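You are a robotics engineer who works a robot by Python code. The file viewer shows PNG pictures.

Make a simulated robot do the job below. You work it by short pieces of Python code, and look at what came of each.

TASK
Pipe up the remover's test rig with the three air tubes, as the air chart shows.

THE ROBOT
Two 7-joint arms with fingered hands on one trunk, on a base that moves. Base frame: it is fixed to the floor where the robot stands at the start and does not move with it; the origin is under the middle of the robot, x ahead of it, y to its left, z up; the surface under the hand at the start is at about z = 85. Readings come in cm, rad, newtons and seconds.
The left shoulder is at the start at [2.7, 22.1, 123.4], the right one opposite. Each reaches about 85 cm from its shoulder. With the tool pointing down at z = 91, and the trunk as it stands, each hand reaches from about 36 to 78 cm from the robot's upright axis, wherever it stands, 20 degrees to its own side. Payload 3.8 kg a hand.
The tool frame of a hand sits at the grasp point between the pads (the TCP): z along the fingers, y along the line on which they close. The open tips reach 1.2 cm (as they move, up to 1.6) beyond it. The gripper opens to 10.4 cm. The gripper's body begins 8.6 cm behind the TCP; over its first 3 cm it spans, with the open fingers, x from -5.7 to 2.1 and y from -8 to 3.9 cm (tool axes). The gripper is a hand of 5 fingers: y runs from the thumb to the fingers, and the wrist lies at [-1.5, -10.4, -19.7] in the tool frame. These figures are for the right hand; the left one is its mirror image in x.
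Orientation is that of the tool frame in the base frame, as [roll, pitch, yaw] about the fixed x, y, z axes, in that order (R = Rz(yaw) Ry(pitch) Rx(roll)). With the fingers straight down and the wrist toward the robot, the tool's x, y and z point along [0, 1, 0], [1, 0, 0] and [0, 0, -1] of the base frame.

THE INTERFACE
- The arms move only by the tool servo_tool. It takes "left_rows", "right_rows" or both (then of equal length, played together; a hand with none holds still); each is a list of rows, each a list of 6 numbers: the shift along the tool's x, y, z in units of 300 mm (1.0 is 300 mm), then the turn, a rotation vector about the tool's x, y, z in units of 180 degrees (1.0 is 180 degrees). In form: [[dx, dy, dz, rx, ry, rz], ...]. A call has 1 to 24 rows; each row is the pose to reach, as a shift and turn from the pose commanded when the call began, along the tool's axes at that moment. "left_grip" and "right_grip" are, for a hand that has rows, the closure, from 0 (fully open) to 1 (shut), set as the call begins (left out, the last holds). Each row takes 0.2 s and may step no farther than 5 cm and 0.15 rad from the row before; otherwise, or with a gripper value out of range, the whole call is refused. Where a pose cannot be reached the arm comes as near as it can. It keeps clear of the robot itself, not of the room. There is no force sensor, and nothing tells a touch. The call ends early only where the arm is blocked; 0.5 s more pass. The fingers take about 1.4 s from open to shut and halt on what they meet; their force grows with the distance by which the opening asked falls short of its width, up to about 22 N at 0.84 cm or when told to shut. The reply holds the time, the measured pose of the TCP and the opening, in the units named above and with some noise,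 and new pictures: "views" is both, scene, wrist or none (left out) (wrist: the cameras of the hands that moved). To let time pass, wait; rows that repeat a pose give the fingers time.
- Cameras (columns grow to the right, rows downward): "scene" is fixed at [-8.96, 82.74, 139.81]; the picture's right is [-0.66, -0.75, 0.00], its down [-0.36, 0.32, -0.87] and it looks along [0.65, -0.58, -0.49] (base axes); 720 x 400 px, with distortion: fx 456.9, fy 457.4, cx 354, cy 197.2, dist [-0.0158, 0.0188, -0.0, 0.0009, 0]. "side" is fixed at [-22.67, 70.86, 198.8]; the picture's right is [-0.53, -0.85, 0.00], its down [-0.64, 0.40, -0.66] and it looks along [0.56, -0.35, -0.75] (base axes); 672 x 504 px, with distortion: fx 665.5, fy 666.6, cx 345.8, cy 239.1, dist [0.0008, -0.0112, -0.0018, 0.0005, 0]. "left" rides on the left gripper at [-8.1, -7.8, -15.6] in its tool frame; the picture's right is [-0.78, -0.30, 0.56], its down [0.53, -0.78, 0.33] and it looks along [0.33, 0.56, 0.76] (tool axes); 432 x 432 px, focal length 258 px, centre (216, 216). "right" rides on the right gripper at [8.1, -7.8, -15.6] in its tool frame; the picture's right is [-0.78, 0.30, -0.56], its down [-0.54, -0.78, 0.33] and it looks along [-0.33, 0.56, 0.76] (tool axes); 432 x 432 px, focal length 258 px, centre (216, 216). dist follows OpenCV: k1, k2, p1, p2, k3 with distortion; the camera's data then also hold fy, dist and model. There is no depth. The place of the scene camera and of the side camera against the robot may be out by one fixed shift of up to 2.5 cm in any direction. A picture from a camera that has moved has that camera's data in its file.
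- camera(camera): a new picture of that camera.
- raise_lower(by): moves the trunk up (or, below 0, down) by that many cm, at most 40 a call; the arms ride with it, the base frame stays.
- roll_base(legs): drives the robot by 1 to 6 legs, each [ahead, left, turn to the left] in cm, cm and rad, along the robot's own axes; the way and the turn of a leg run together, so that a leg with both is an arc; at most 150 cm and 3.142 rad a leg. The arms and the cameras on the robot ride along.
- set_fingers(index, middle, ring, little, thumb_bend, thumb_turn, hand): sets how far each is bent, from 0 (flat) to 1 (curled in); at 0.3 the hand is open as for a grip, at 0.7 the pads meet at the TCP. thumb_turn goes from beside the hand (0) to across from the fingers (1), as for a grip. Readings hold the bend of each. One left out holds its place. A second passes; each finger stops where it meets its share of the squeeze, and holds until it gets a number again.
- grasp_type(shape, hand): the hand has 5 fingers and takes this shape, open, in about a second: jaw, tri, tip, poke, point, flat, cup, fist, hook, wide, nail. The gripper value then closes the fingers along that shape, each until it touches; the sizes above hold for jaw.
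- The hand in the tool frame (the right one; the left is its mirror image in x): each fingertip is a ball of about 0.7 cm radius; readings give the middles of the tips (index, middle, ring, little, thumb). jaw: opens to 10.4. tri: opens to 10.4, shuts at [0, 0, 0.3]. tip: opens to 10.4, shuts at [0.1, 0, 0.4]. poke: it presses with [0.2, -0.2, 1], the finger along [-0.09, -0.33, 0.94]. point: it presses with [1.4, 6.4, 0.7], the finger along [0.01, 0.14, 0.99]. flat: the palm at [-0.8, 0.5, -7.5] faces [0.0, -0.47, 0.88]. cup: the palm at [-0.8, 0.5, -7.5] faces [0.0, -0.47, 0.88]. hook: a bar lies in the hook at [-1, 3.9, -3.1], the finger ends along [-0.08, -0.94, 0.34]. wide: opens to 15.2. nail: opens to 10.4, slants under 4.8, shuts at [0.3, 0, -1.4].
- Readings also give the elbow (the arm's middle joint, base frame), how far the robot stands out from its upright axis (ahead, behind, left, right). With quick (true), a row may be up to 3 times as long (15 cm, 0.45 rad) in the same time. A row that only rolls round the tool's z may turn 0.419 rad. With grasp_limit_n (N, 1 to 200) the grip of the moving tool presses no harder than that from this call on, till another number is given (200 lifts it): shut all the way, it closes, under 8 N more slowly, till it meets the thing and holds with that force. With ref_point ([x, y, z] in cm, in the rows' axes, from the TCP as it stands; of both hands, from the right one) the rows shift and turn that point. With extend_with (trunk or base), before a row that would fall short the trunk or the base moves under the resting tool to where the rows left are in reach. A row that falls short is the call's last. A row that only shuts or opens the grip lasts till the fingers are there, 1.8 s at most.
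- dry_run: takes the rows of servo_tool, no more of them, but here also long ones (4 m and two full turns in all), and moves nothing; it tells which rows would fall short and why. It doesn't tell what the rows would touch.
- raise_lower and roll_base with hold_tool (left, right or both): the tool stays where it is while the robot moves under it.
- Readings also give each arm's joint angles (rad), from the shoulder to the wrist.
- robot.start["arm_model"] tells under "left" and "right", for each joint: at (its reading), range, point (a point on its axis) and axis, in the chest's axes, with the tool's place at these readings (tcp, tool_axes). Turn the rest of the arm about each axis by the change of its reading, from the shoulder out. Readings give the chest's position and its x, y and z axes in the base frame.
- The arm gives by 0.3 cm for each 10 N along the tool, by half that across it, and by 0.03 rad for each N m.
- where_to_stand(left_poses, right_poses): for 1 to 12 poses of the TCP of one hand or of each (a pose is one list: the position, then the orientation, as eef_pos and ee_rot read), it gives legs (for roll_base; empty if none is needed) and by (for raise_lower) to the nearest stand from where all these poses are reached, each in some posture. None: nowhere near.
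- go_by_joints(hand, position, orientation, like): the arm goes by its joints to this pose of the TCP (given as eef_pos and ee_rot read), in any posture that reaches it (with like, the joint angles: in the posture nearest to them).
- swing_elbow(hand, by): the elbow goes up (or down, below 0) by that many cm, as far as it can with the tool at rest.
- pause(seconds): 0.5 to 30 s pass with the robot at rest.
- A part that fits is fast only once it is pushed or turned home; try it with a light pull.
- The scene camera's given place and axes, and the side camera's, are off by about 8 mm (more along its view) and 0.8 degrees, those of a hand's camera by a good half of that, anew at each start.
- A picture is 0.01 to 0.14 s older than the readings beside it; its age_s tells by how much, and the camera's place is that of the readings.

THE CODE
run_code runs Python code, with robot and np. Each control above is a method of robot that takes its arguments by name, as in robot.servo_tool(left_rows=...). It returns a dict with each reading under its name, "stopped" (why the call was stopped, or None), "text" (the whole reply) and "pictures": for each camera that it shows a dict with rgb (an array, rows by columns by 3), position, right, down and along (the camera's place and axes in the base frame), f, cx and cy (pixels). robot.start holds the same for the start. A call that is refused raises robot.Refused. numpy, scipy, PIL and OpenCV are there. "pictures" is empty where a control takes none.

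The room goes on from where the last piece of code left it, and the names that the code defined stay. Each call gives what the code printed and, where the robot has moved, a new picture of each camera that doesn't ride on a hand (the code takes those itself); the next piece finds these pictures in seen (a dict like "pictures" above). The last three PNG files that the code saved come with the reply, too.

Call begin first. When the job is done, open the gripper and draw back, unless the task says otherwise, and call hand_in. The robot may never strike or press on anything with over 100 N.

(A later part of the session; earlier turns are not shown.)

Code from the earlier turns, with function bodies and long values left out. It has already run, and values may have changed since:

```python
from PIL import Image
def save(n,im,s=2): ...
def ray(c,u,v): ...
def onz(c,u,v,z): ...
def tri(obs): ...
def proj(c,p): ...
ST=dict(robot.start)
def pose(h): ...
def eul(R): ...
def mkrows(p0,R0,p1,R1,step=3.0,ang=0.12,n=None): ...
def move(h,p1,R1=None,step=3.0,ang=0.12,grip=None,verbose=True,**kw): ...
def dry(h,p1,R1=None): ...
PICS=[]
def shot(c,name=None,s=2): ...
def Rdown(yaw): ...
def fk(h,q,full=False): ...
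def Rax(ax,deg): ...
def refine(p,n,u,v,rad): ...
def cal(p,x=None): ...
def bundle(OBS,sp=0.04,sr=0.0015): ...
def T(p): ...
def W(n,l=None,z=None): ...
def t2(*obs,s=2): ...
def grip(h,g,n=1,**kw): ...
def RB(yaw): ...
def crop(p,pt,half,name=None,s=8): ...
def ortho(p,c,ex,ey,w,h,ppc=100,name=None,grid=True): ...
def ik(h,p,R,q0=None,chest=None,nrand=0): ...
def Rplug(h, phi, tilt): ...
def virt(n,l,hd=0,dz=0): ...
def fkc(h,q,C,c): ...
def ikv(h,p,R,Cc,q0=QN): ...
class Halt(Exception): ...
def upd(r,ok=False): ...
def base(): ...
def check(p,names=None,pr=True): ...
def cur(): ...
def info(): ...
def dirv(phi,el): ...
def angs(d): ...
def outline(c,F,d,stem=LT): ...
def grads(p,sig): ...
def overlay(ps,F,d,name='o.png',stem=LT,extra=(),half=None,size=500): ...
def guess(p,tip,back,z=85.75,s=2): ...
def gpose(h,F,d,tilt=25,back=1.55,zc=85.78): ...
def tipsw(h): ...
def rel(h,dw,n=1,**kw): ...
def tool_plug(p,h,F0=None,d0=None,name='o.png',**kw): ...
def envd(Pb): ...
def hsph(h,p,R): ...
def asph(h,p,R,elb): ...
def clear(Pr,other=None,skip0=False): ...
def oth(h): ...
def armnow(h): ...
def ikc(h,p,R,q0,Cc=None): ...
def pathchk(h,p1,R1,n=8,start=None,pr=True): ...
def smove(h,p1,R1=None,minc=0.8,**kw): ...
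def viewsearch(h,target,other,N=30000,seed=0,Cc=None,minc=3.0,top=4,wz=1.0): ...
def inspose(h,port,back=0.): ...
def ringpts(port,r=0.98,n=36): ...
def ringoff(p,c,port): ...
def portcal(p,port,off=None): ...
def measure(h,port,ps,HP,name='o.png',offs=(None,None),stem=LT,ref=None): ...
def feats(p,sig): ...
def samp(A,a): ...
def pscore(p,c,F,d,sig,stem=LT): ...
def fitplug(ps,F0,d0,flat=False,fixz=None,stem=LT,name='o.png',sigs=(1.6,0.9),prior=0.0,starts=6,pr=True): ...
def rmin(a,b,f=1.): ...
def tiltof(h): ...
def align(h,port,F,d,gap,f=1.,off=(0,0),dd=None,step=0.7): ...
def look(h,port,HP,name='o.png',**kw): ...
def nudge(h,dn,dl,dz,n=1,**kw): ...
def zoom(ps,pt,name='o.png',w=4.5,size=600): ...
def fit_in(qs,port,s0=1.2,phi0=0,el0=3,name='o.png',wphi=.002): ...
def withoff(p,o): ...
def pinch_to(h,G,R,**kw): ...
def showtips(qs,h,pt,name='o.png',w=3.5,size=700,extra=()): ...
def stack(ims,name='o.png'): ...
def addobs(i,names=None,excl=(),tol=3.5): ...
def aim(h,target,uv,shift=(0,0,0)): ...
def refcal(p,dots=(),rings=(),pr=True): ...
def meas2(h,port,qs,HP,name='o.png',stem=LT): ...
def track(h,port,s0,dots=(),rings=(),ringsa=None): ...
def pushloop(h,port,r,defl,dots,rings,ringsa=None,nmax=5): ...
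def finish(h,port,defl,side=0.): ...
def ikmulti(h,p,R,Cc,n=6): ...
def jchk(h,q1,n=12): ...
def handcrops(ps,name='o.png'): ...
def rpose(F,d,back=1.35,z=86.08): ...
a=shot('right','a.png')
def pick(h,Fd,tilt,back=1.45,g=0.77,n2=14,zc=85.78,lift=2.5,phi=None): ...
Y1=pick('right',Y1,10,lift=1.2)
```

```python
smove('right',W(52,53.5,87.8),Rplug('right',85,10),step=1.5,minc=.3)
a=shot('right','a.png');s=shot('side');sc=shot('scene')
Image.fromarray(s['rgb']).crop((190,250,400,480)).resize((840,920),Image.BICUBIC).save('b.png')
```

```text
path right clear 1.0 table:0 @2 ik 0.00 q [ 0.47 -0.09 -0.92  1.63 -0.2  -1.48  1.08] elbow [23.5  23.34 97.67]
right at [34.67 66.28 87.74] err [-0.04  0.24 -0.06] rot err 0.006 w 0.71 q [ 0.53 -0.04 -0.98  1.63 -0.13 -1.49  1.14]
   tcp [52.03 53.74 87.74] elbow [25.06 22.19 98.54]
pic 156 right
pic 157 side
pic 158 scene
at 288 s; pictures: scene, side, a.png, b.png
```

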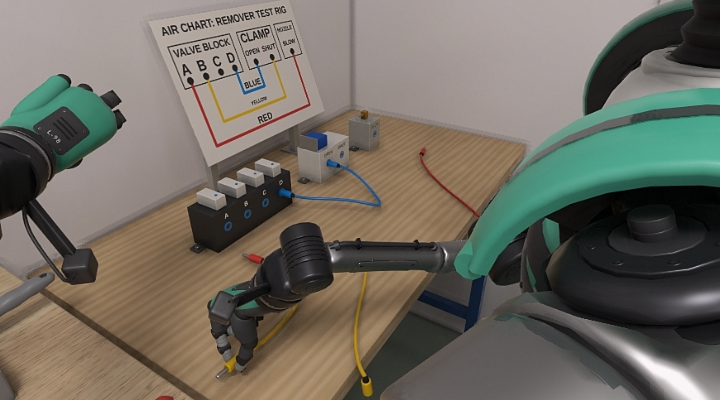

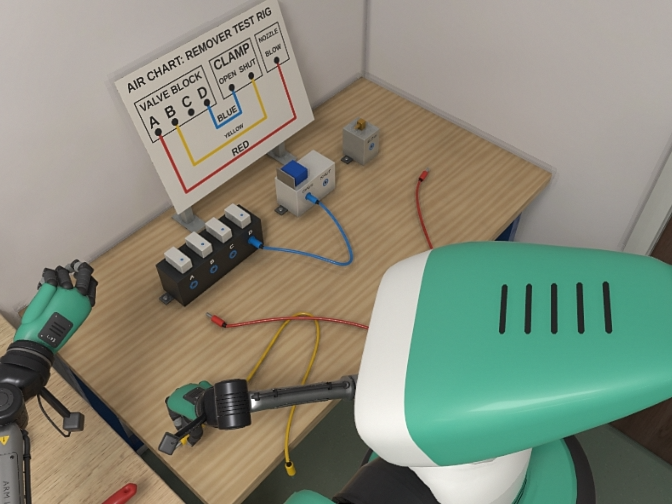

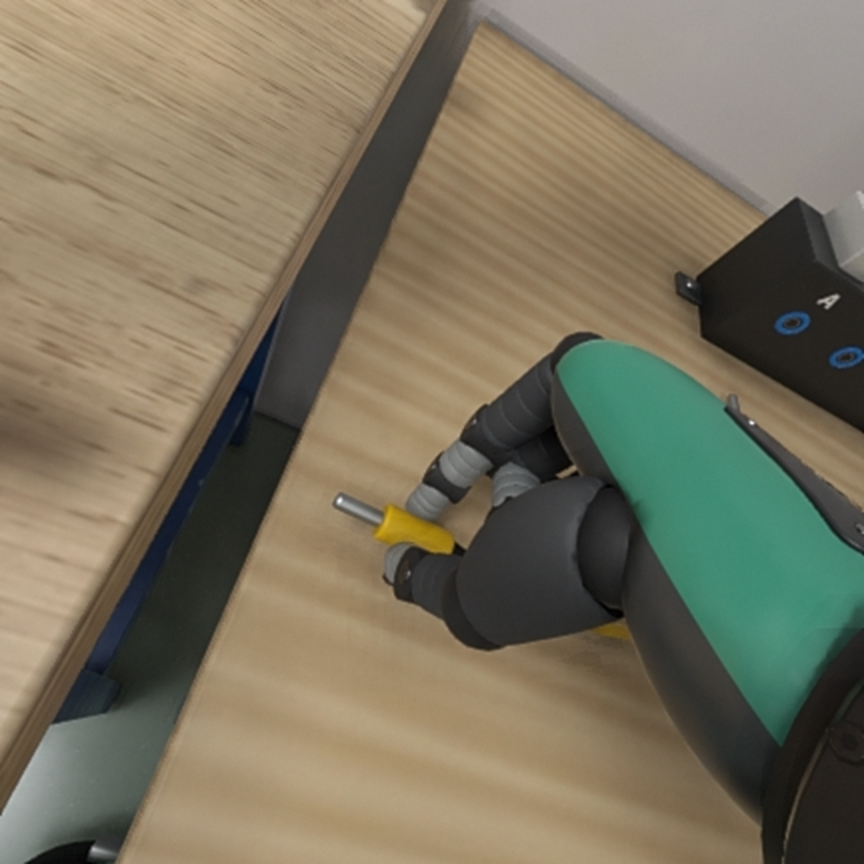

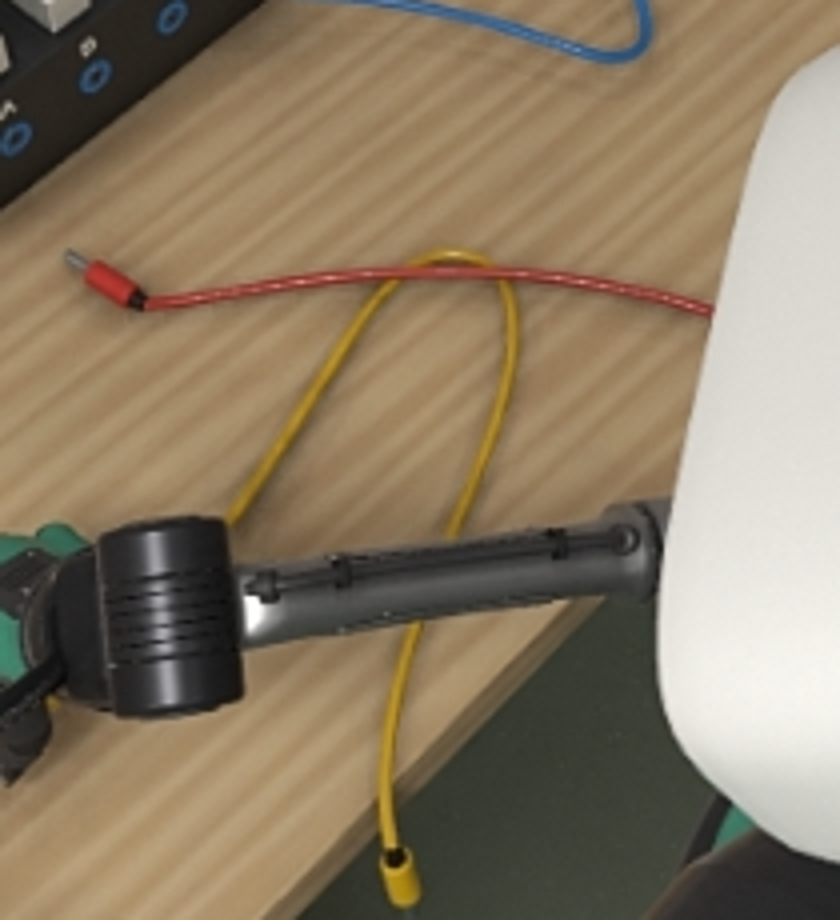

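```python
smove('left',W(72,70,123),step=4)
smove('right',W(54,53,103),Rplug('right',85,10),step=2.5,minc=.3)
a=shot('right');s=shot('side');handcrops([PICS[156],a])
Image.fromarray(s['rgb']).crop((190,250,400,480)).resize((840,920),Image.BICUBIC).save('b.png')
```

```text
path left clear 9.6 other(np.int64(5), np.int64(5)) @1 ik 0.00 q [ 1.28  1.1  -1.    1.29 -0.37  0.86  0.77] elbow [ 25.16  87.73 119.82]
left at [ 49.06  87.2  122.91] err [-0.16 -0.33 -0.09] rot err 0.001 w 3.17 q [ 1.26  1.1  -0.98  1.3  -0.38  0.86  0.78]
   tcp [ 71.76  69.73 122.91] elbow [ 24.74  87.87 119.48]
path right clear 5.4 table:0 @2 ik 0.00 q [ 0.76 -0.16 -0.83  1.73 -0.03 -1.81  1.01] elbow [ 30.23  25.47 103.13]
right at [ 36.45  65.79 103.03] err [-0.32 -0.34  0.03] rot err 0.004 w 0.56 q [ 0.95 -0.01 -1.    1.74  0.24 -1.8   1.24]
   tcp [ 53.6   52.77 103.03] elbow [ 33.97  21.18 106.61]
pic 159 right
pic 160 side
at 296 s; pictures: scene, side, o.png, b.png
```

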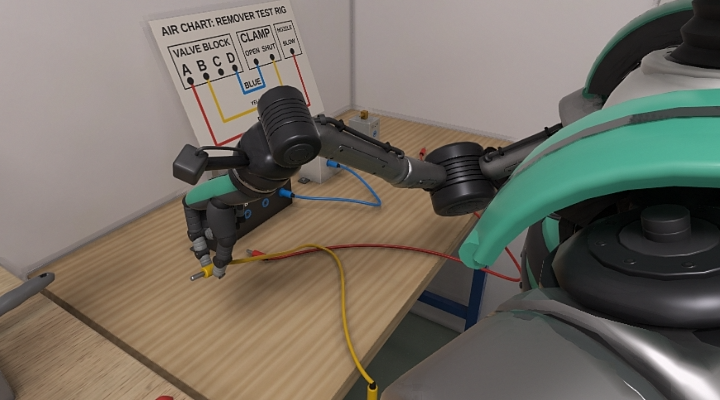

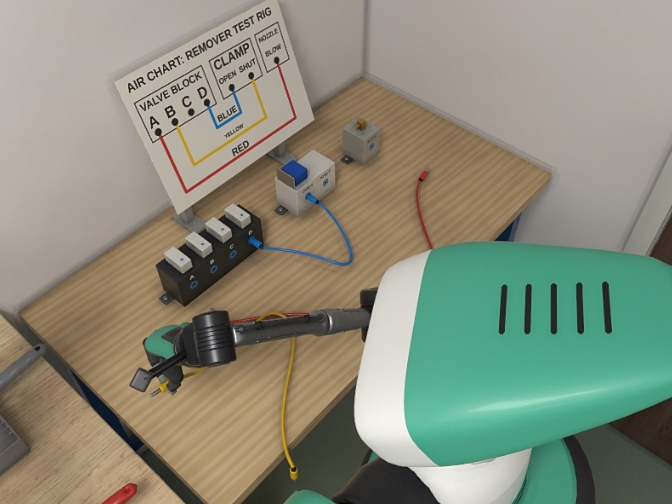

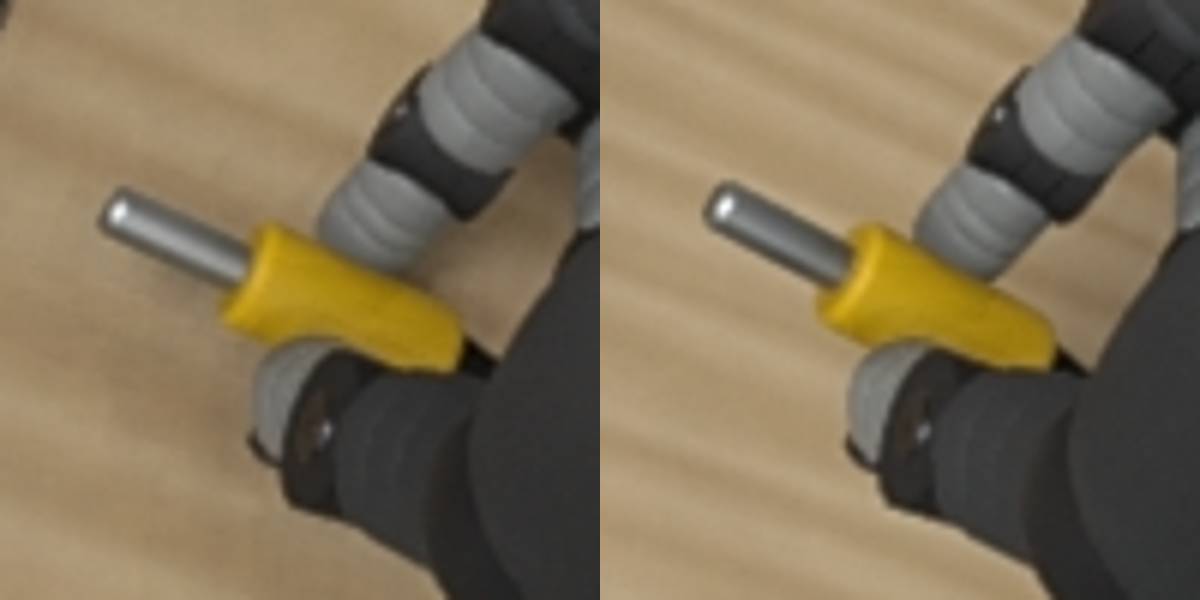

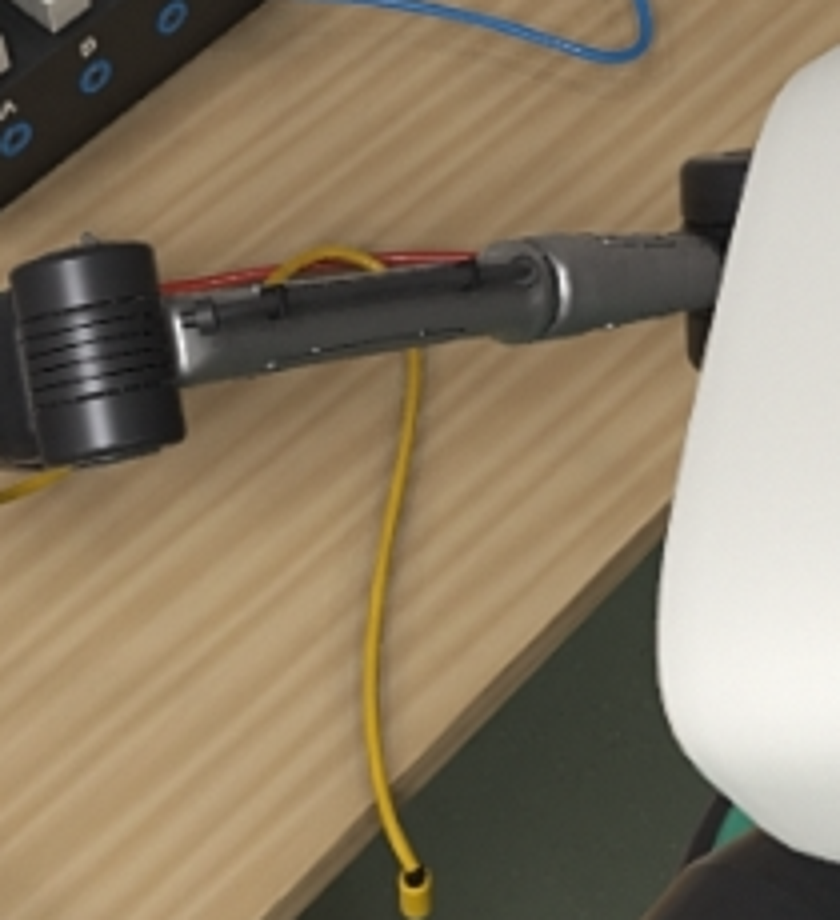

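```python
smove('right',W(60,30,106),Rplug('right',40,15),step=3)
s1=shot('side')
smove('right',W(60,4,101),Rplug('right',0,15),step=3)
a=shot('right','a.png');handcrops([PICS[159],a])
Image.fromarray(s1['rgb']).crop((190,250,400,480)).resize((630,690),Image.BICUBIC).save('b.png')
```

```text
path right clear 13.8 table:12 @5 ik 0.00 q [ 1.12  0.5  -0.98  1.91  0.46 -2.    1.83] elbow [ 34.62   6.65 111.92]
right at [ 49.1   46.03 106.  ] err [0.06 0.26 0.  ] rot err 0.007 w 0.67 q [ 1.1   0.48 -0.95  1.89  0.42 -2.01  1.8 ]
   tcp [ 60.13  30.23 106.  ] elbow [ 34.78   6.99 111.1 ]
pic 161 side
path right clear 15.0 valve:0 @6 ik 0.00 q [ 0.99  0.95 -0.88  1.79  0.55 -1.95  2.14] elbow [ 26.69  -3.88 113.93]
right at [ 56.68  20.85 101.05] err [0.27 0.01 0.05] rot err 0.012 w 0.67 q [ 0.96  0.93 -0.84  1.78  0.52 -1.96  2.1 ]
   tcp [ 60.26   3.94 101.05] elbow [ 26.66  -3.56 113.32]
pic 162 right
at 305 s; pictures: scene, side, a.png, o.png, b.png
```

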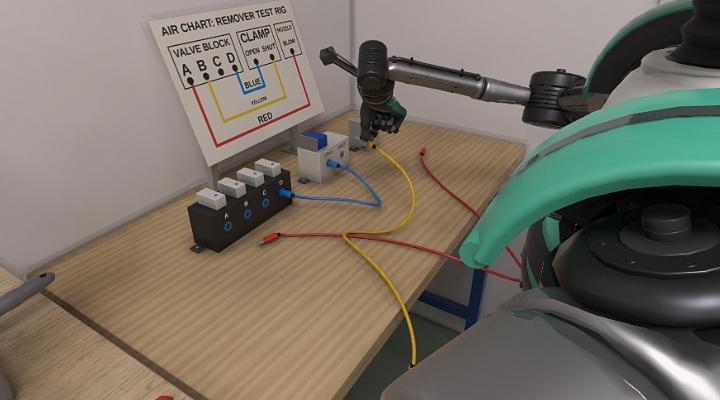

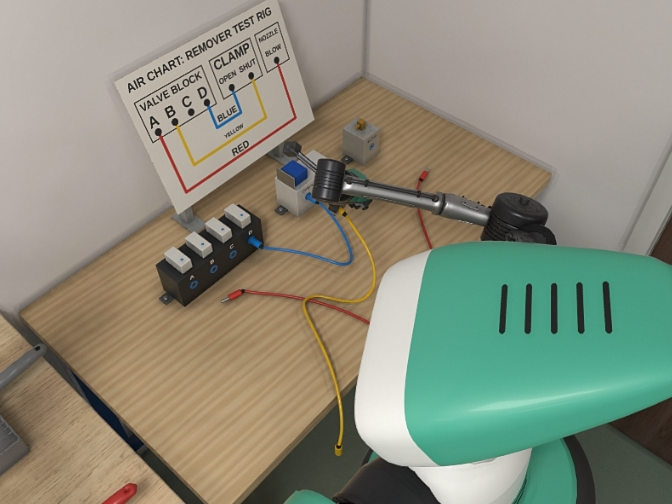

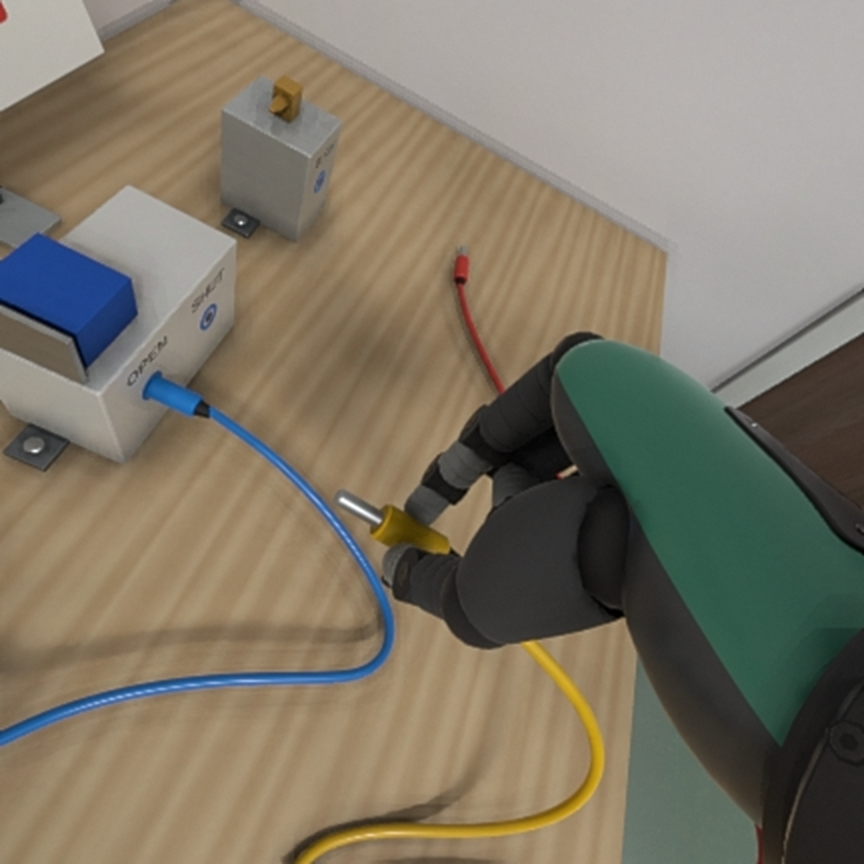

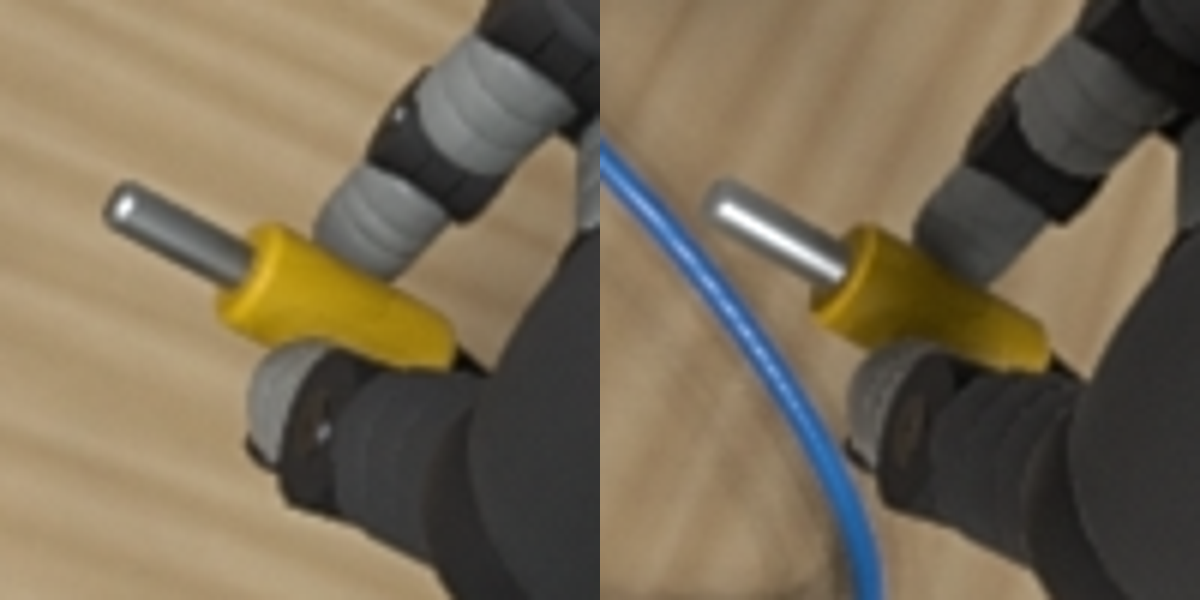

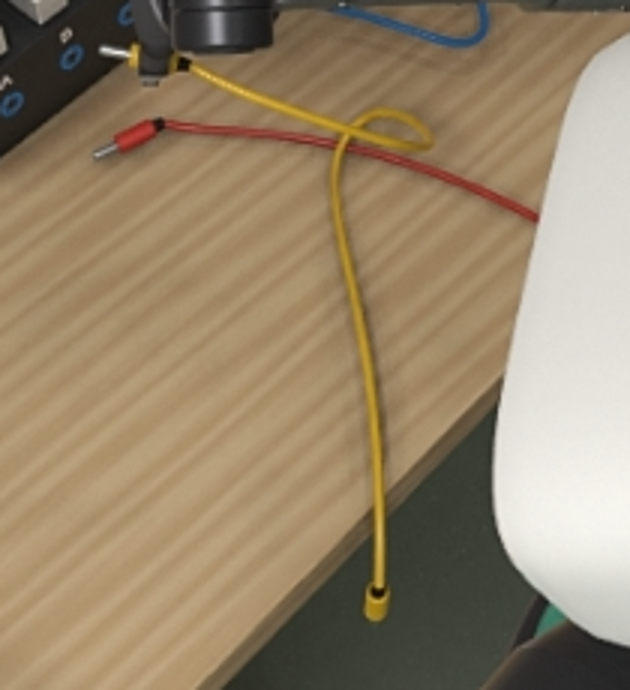

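```python
smove('right',W(61,-11,93),Rplug('right',-5,15),step=2.5)
move('right',W(61,-13,86.6),Rplug('right',-5,12),step=1.5)
grip('right',0.72,grasp_limit_n=200)
nudge('right',0,0,8,n=3)
a=shot('right','a.png')
```

```text
path right clear 7.7 table:0 @7 ik 0.00 q [ 0.83  1.07 -0.82  1.47  0.53 -1.57  2.03] elbow [ 23.05  -6.02 113.56]
right at [61.61  6.53 92.93] err [-0.01 -0.2  -0.07] rot err 0.008 w 0.8 q [ 0.82  1.07 -0.81  1.47  0.52 -1.56  2.03]
   tcp [ 60.94 -11.19  92.93] elbow [ 22.78  -5.98 113.62]
right at [62.1   4.85 86.63] err [-0.08  0.03  0.03] rot err 0.006 w 0.0 q [ 0.79  0.98 -0.84  1.27  0.48 -1.45  1.98]
right w 3.09 bend [0.58, 0.93, 0.95, 0.97, 0.59, 1.0]
moved [-0.08  0.05  8.03] tcp [ 60.87 -12.89  94.67] w 3.1
pic 163 right
at 313 s; pictures: scene, side, a.png
```

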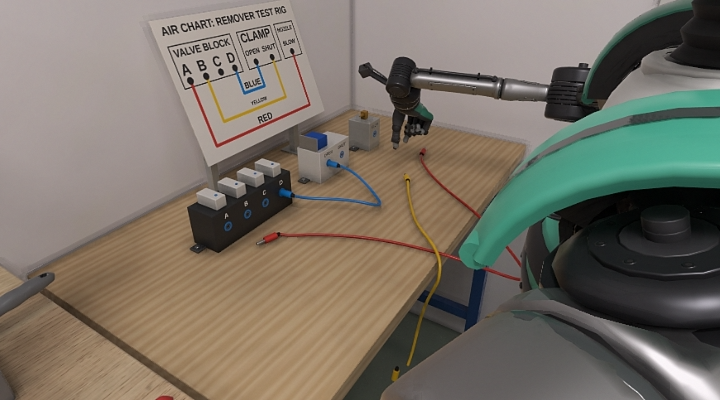

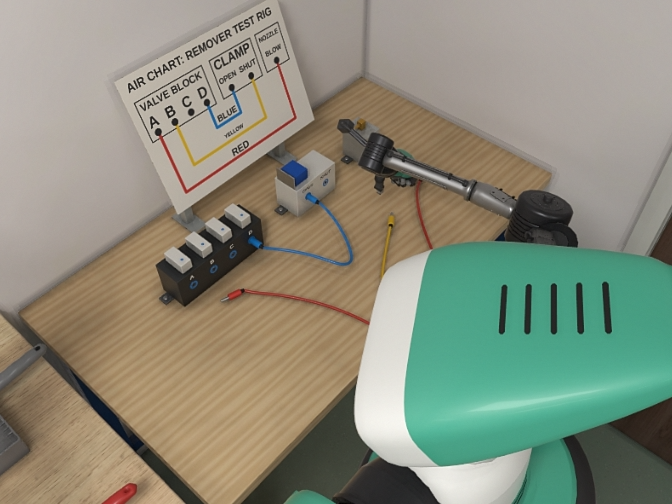

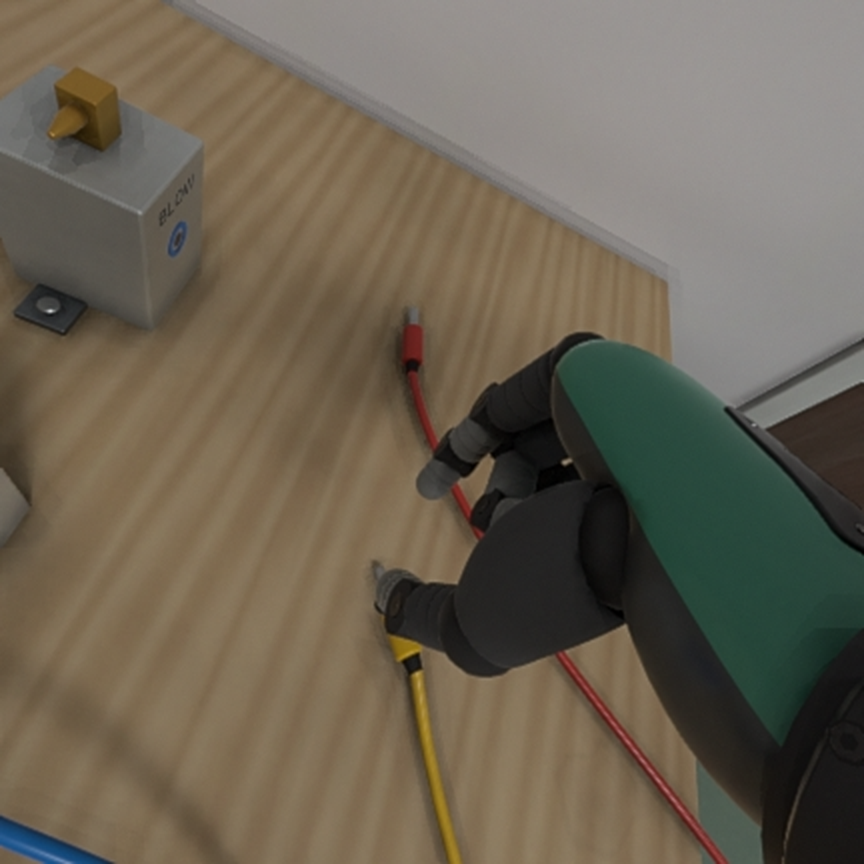

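```python
Y1=guess(a,(376,563),(414,673),z=85.8);print(T(Y1[0]),angs(Y1[1]))
b=shot('right');print(ST['time'])
zoom([a,b],Y1[0],'a.png',w=6)
for tl in(10,20):
  for phi in(-40,-50,-60):
    pg,_=gpose('right',*Y1,tilt=tl);R_=Rplug('right',phi,tl)
    print(tl,phi,ikc('right',pg,R_,np.array(ST['right_joint angles'])),dry('right',pg,R_)['text'][:60].split('\n')[0])
Image.fromarray(seen['scene']['rgb']).crop((340,130,560,400)).resize((880,1080),Image.BICUBIC).save('b.png')
```

```text
[ 58.99 -12.53  85.8 ] (np.float64(-53.631631401128196), np.float64(0.0))
pic 164 right
312.5
10 -40 (array([ 0.9 ,  0.78, -0.82,  1.03,  0.48, -1.82,  2.38]), np.float64(0.00042104854507887124), array([ 28.42,  -0.48, 110.12])) every row is in reach
10 -50 (array([ 0.97,  0.7 , -0.81,  0.86,  0.48, -1.86,  2.46]), np.float64(0.0007146049048796029), array([ 30.44,   1.4 , 110.48])) every row is in reach
10 -60 (array([ 1.06,  0.6 , -0.81,  0.64,  0.48, -1.87,  2.54]), np.float64(0.0014594719774342802), array([ 32.76,   3.67, 111.55])) every row is in reach
20 -40 (array([ 0.75,  0.8 , -0.7 ,  1.21,  0.33, -1.8 ,  2.51]), np.float64(0.0055290053113504645), array([ 25.94,  -1.18, 108.15])) every row is in reach
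20 -50 (array([ 0.85,  0.74, -0.76,  1.06,  0.37, -1.86,  2.62]), np.float64(0.002839543451628513), array([ 28.2 ,   0.3 , 108.82])) every row is in reach
20 -60 (array([ 0.94,  0.66, -0.79,  0.88,  0.4 , -1.89,  2.72]), np.float64(0.001789798967334274), array([ 30.52,   2.19, 109.63])) every row is in reach
at 318 s; pictures: scene, side, a.png, b.png
```

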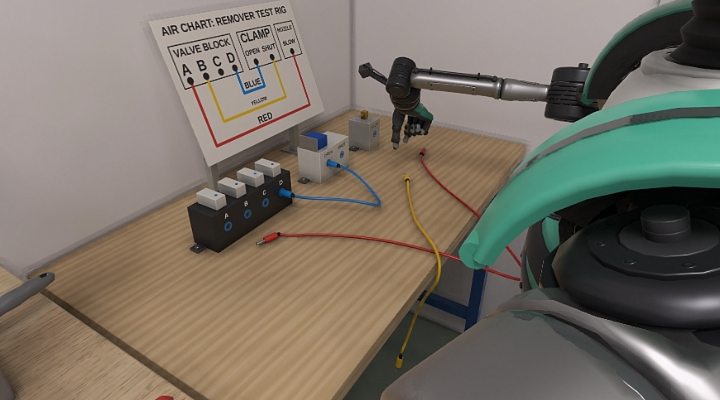

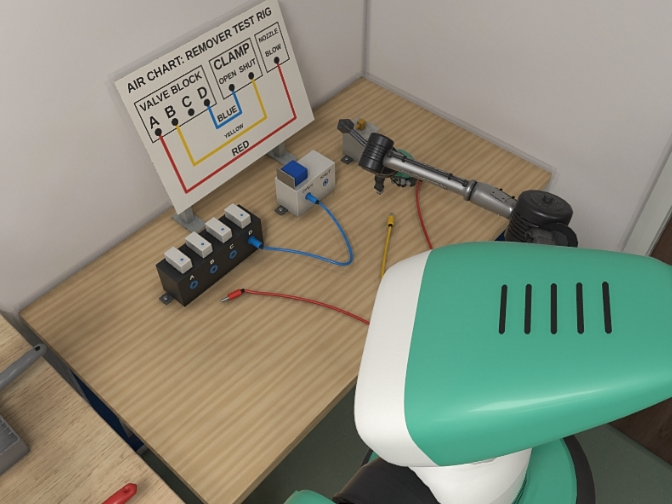

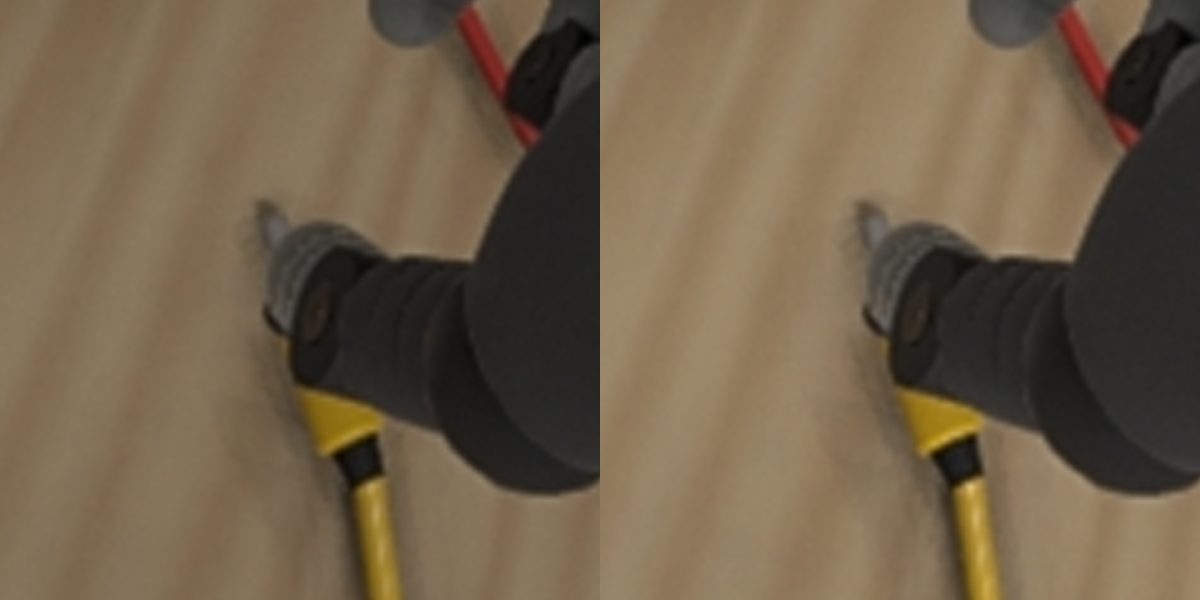

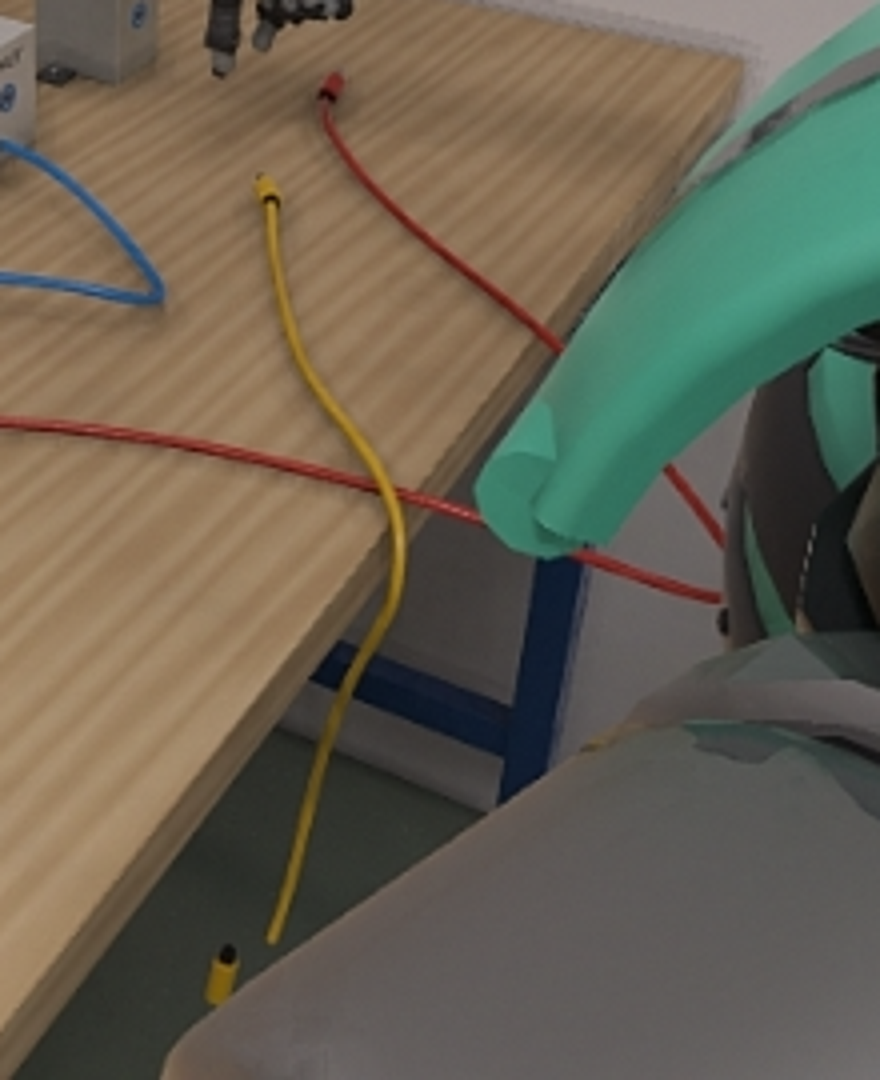

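```python
Y1=pick('right',Y1,15,lift=0.8,zc=85.72)
```

```text
right w 2.31 bend [0.61, 0.93, 0.95, 0.96, 0.61, 1.0]
path right clear 2.7 table:0 @7 ik 0.00 q [ 0.95  0.72 -0.78  0.96  0.44 -1.92  2.57] elbow [ 29.86   0.73 110.46]
right at [58.87  5.62 88.16] err [-0.03 -0.   -0.07] rot err 0.008 w 2.37 q [ 0.96  0.72 -0.79  0.95  0.45 -1.92  2.56]
   tcp [ 58.05 -11.29  88.16] elbow [ 30.01   0.43 110.74]
pic 165 right
plug F [ 59.02 -12.39  85.8 ] phi,el [-53.73   0.  ] score 0.573
right at [58.98  5.71 86.65] err [ 0.09 -0.06  0.12] rot err 0.005 w 2.37 q [ 0.94  0.7  -0.79  0.92  0.44 -1.89  2.58]
right at [58.83  5.73 86.12] err [-0.06 -0.04  0.09] rot err 0.005 w 2.4 q [ 0.94  0.69 -0.79  0.91  0.43 -1.88  2.58]
pic 166 right
right w 1.07 bend [0.65, 0.93, 0.95, 0.96, 0.64, 1.0]
right w 0.94 bend [0.68, 0.97, 0.99, 1.0, 0.64, 1.0]
right w 0.76 bend [0.69, 1.0, 1.0, 1.0, 0.65, 1.0]
pic 167 right
[[0.43, 0.79, 0.49], [-0.81, -0.19, -5.77], [-2.53, -0.55, -6.47], [-3.67, -0.58, -7.0], [-0.48, -1.24, 0.17]] [ 58.07 -11.31  86.18]
moved [-0.12  0.1   0.66] tcp [ 57.95 -11.21  86.84] w 0.53
pic 168 right
at 333 s; pictures: scene, side, f.png, o.png
```

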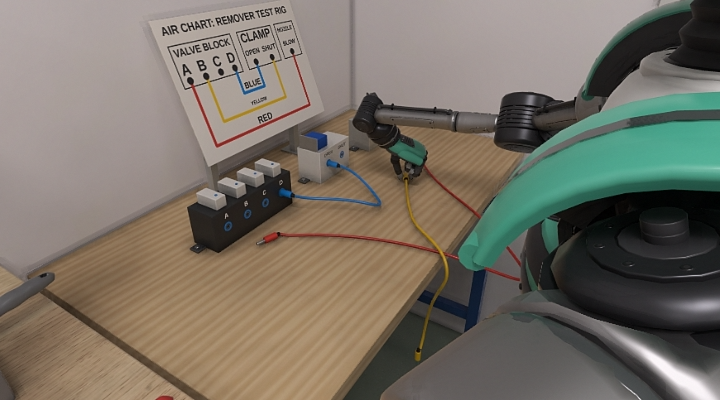

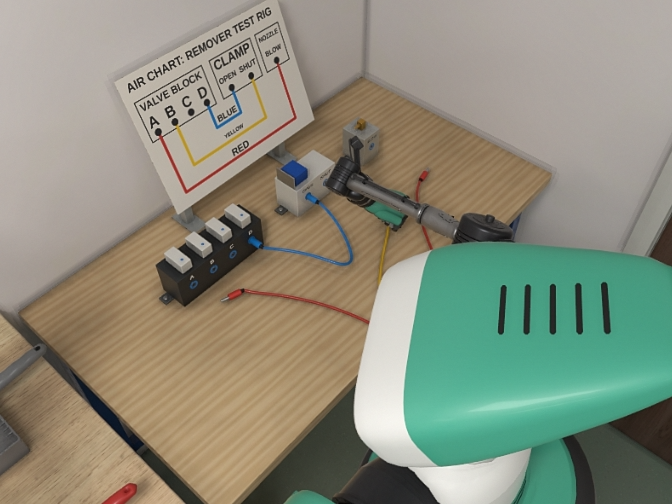

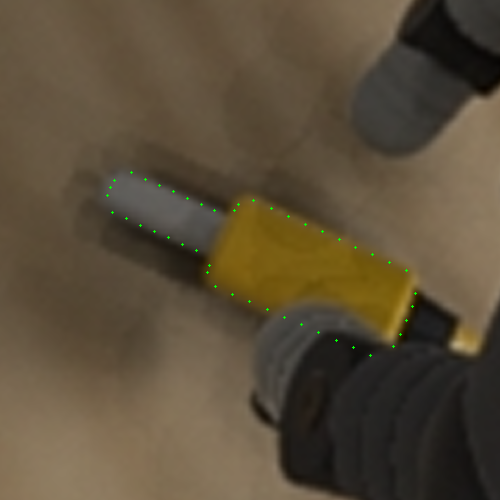

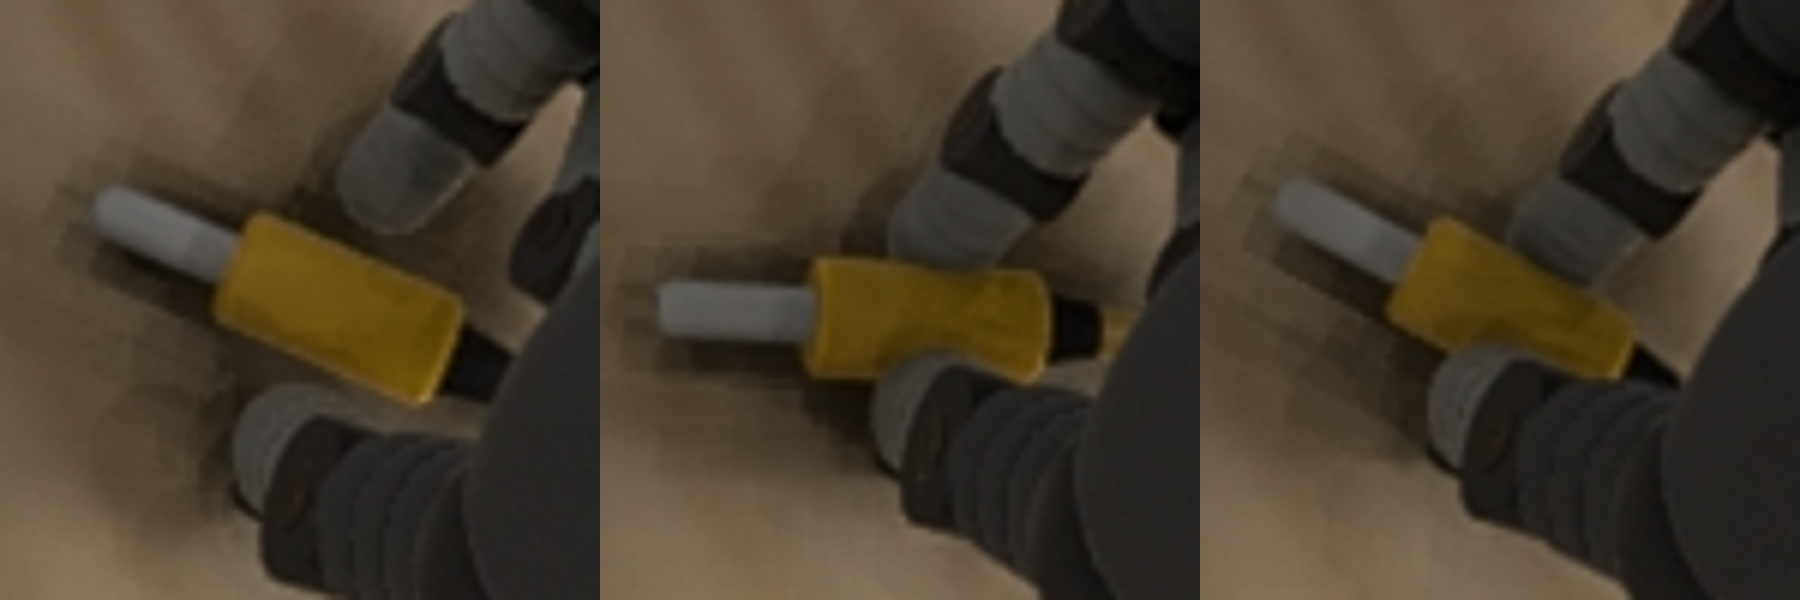

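```python
move('right',W(66.5,-13,86.7),Rplug('right',-12,18),step=2,ang=.12)
a0=shot('right')
nudge('right',0,0,-.45)
grip('right',0.75,grasp_limit_n=200)
nudge('right',-1,0,7,n=3)
a=shot('right','a.png')
```

```text
right at [67.44  6.4  86.71] err [-0.02  0.02  0.01] rot err 0.007 w 0.71 q [ 0.95  0.78 -0.9   0.96  0.39 -1.39  2.07]
pic 169 right
moved [ 0.11  0.06 -0.45] tcp [ 66.6  -12.91  86.26] w 0.72
right w 2.46 bend [0.59, 0.95, 0.96, 0.98, 0.61, 1.0]
moved [-1.24  0.01  6.88] tcp [ 65.44 -12.82  93.23] w 2.63
pic 170 right
at 342 s; pictures: scene, side, a.png
```

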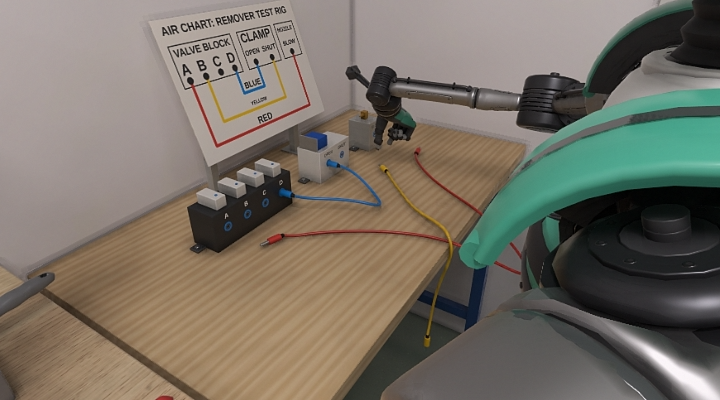

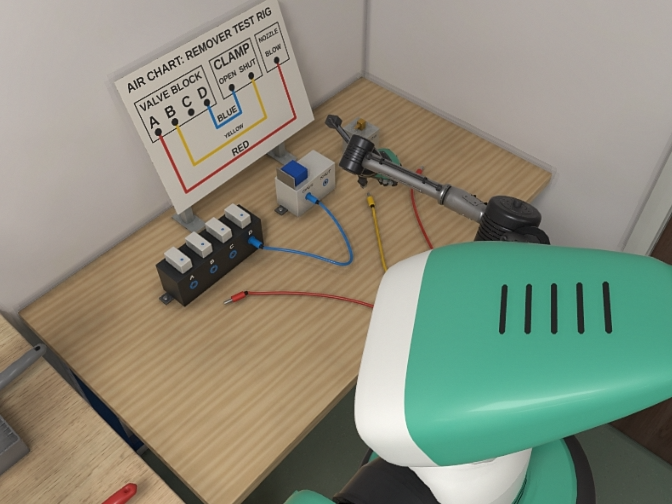

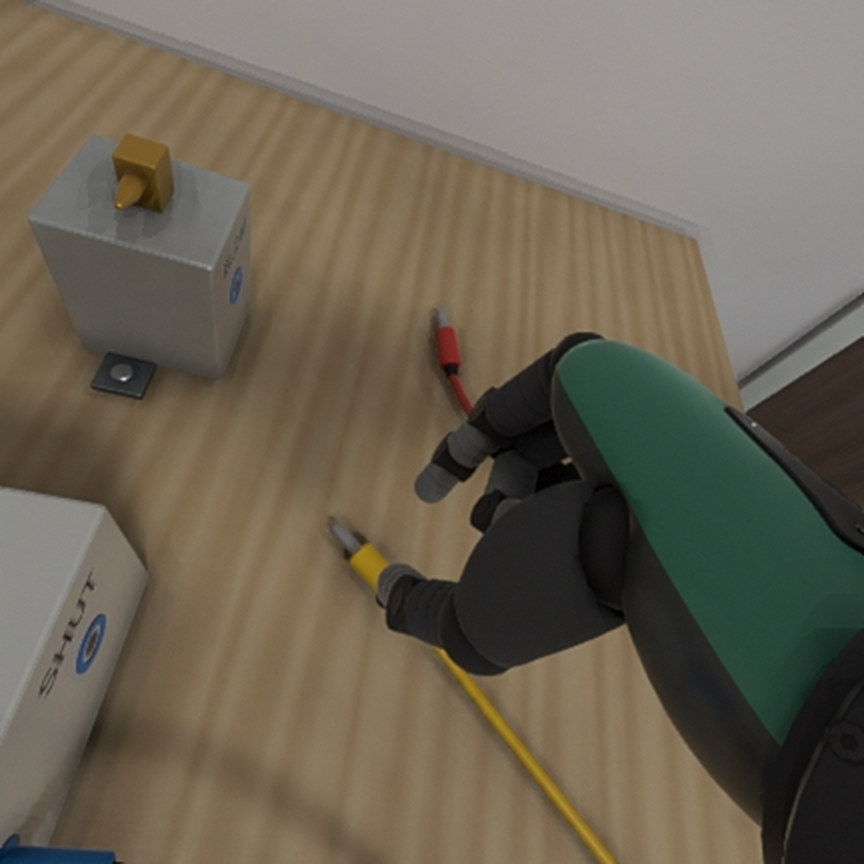

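```python
smove('right',W(45,-6,104),Rplug('right',5,0))
a=shot('right','a.png');sc=shot('scene')
smove('right',W(44,8,104),Rplug('right',20,-10))
b=shot('right','b.png')
```

```text
path right clear 9.6 table:0 @2 ik 0.00 q [ 0.8   1.58 -0.73  2.13  0.99 -1.85  1.96] elbow [ 13.25 -10.69 123.67]
right at [ 44.99   6.79 104.09] err [ 0.13 -0.21  0.09] rot err 0.003 w 2.63 q [ 0.77  1.58 -0.7   2.13  0.99 -1.84  1.95]
   tcp [ 45.07  -6.24 104.09] elbow [ 13.35 -10.71 123.68]
pic 171 right
pic 172 scene
path right clear 17.7 table:0 @7 ik 0.00 q [ 1.93  1.22 -1.88  2.26  1.2  -2.    2.11] elbow [ 22.76  -7.94 126.24]
right at [ 40.02  20.42 104.14] err [0.09 0.28 0.14] rot err 0.004 w 2.63 q [ 1.84  1.22 -1.8   2.25  1.18 -2.02  2.1 ]
   tcp [ 44.17   8.24 104.14] elbow [ 22.71  -8.15 125.89]
pic 173 right
at 346 s; pictures: scene, side, a.png, b.png
```

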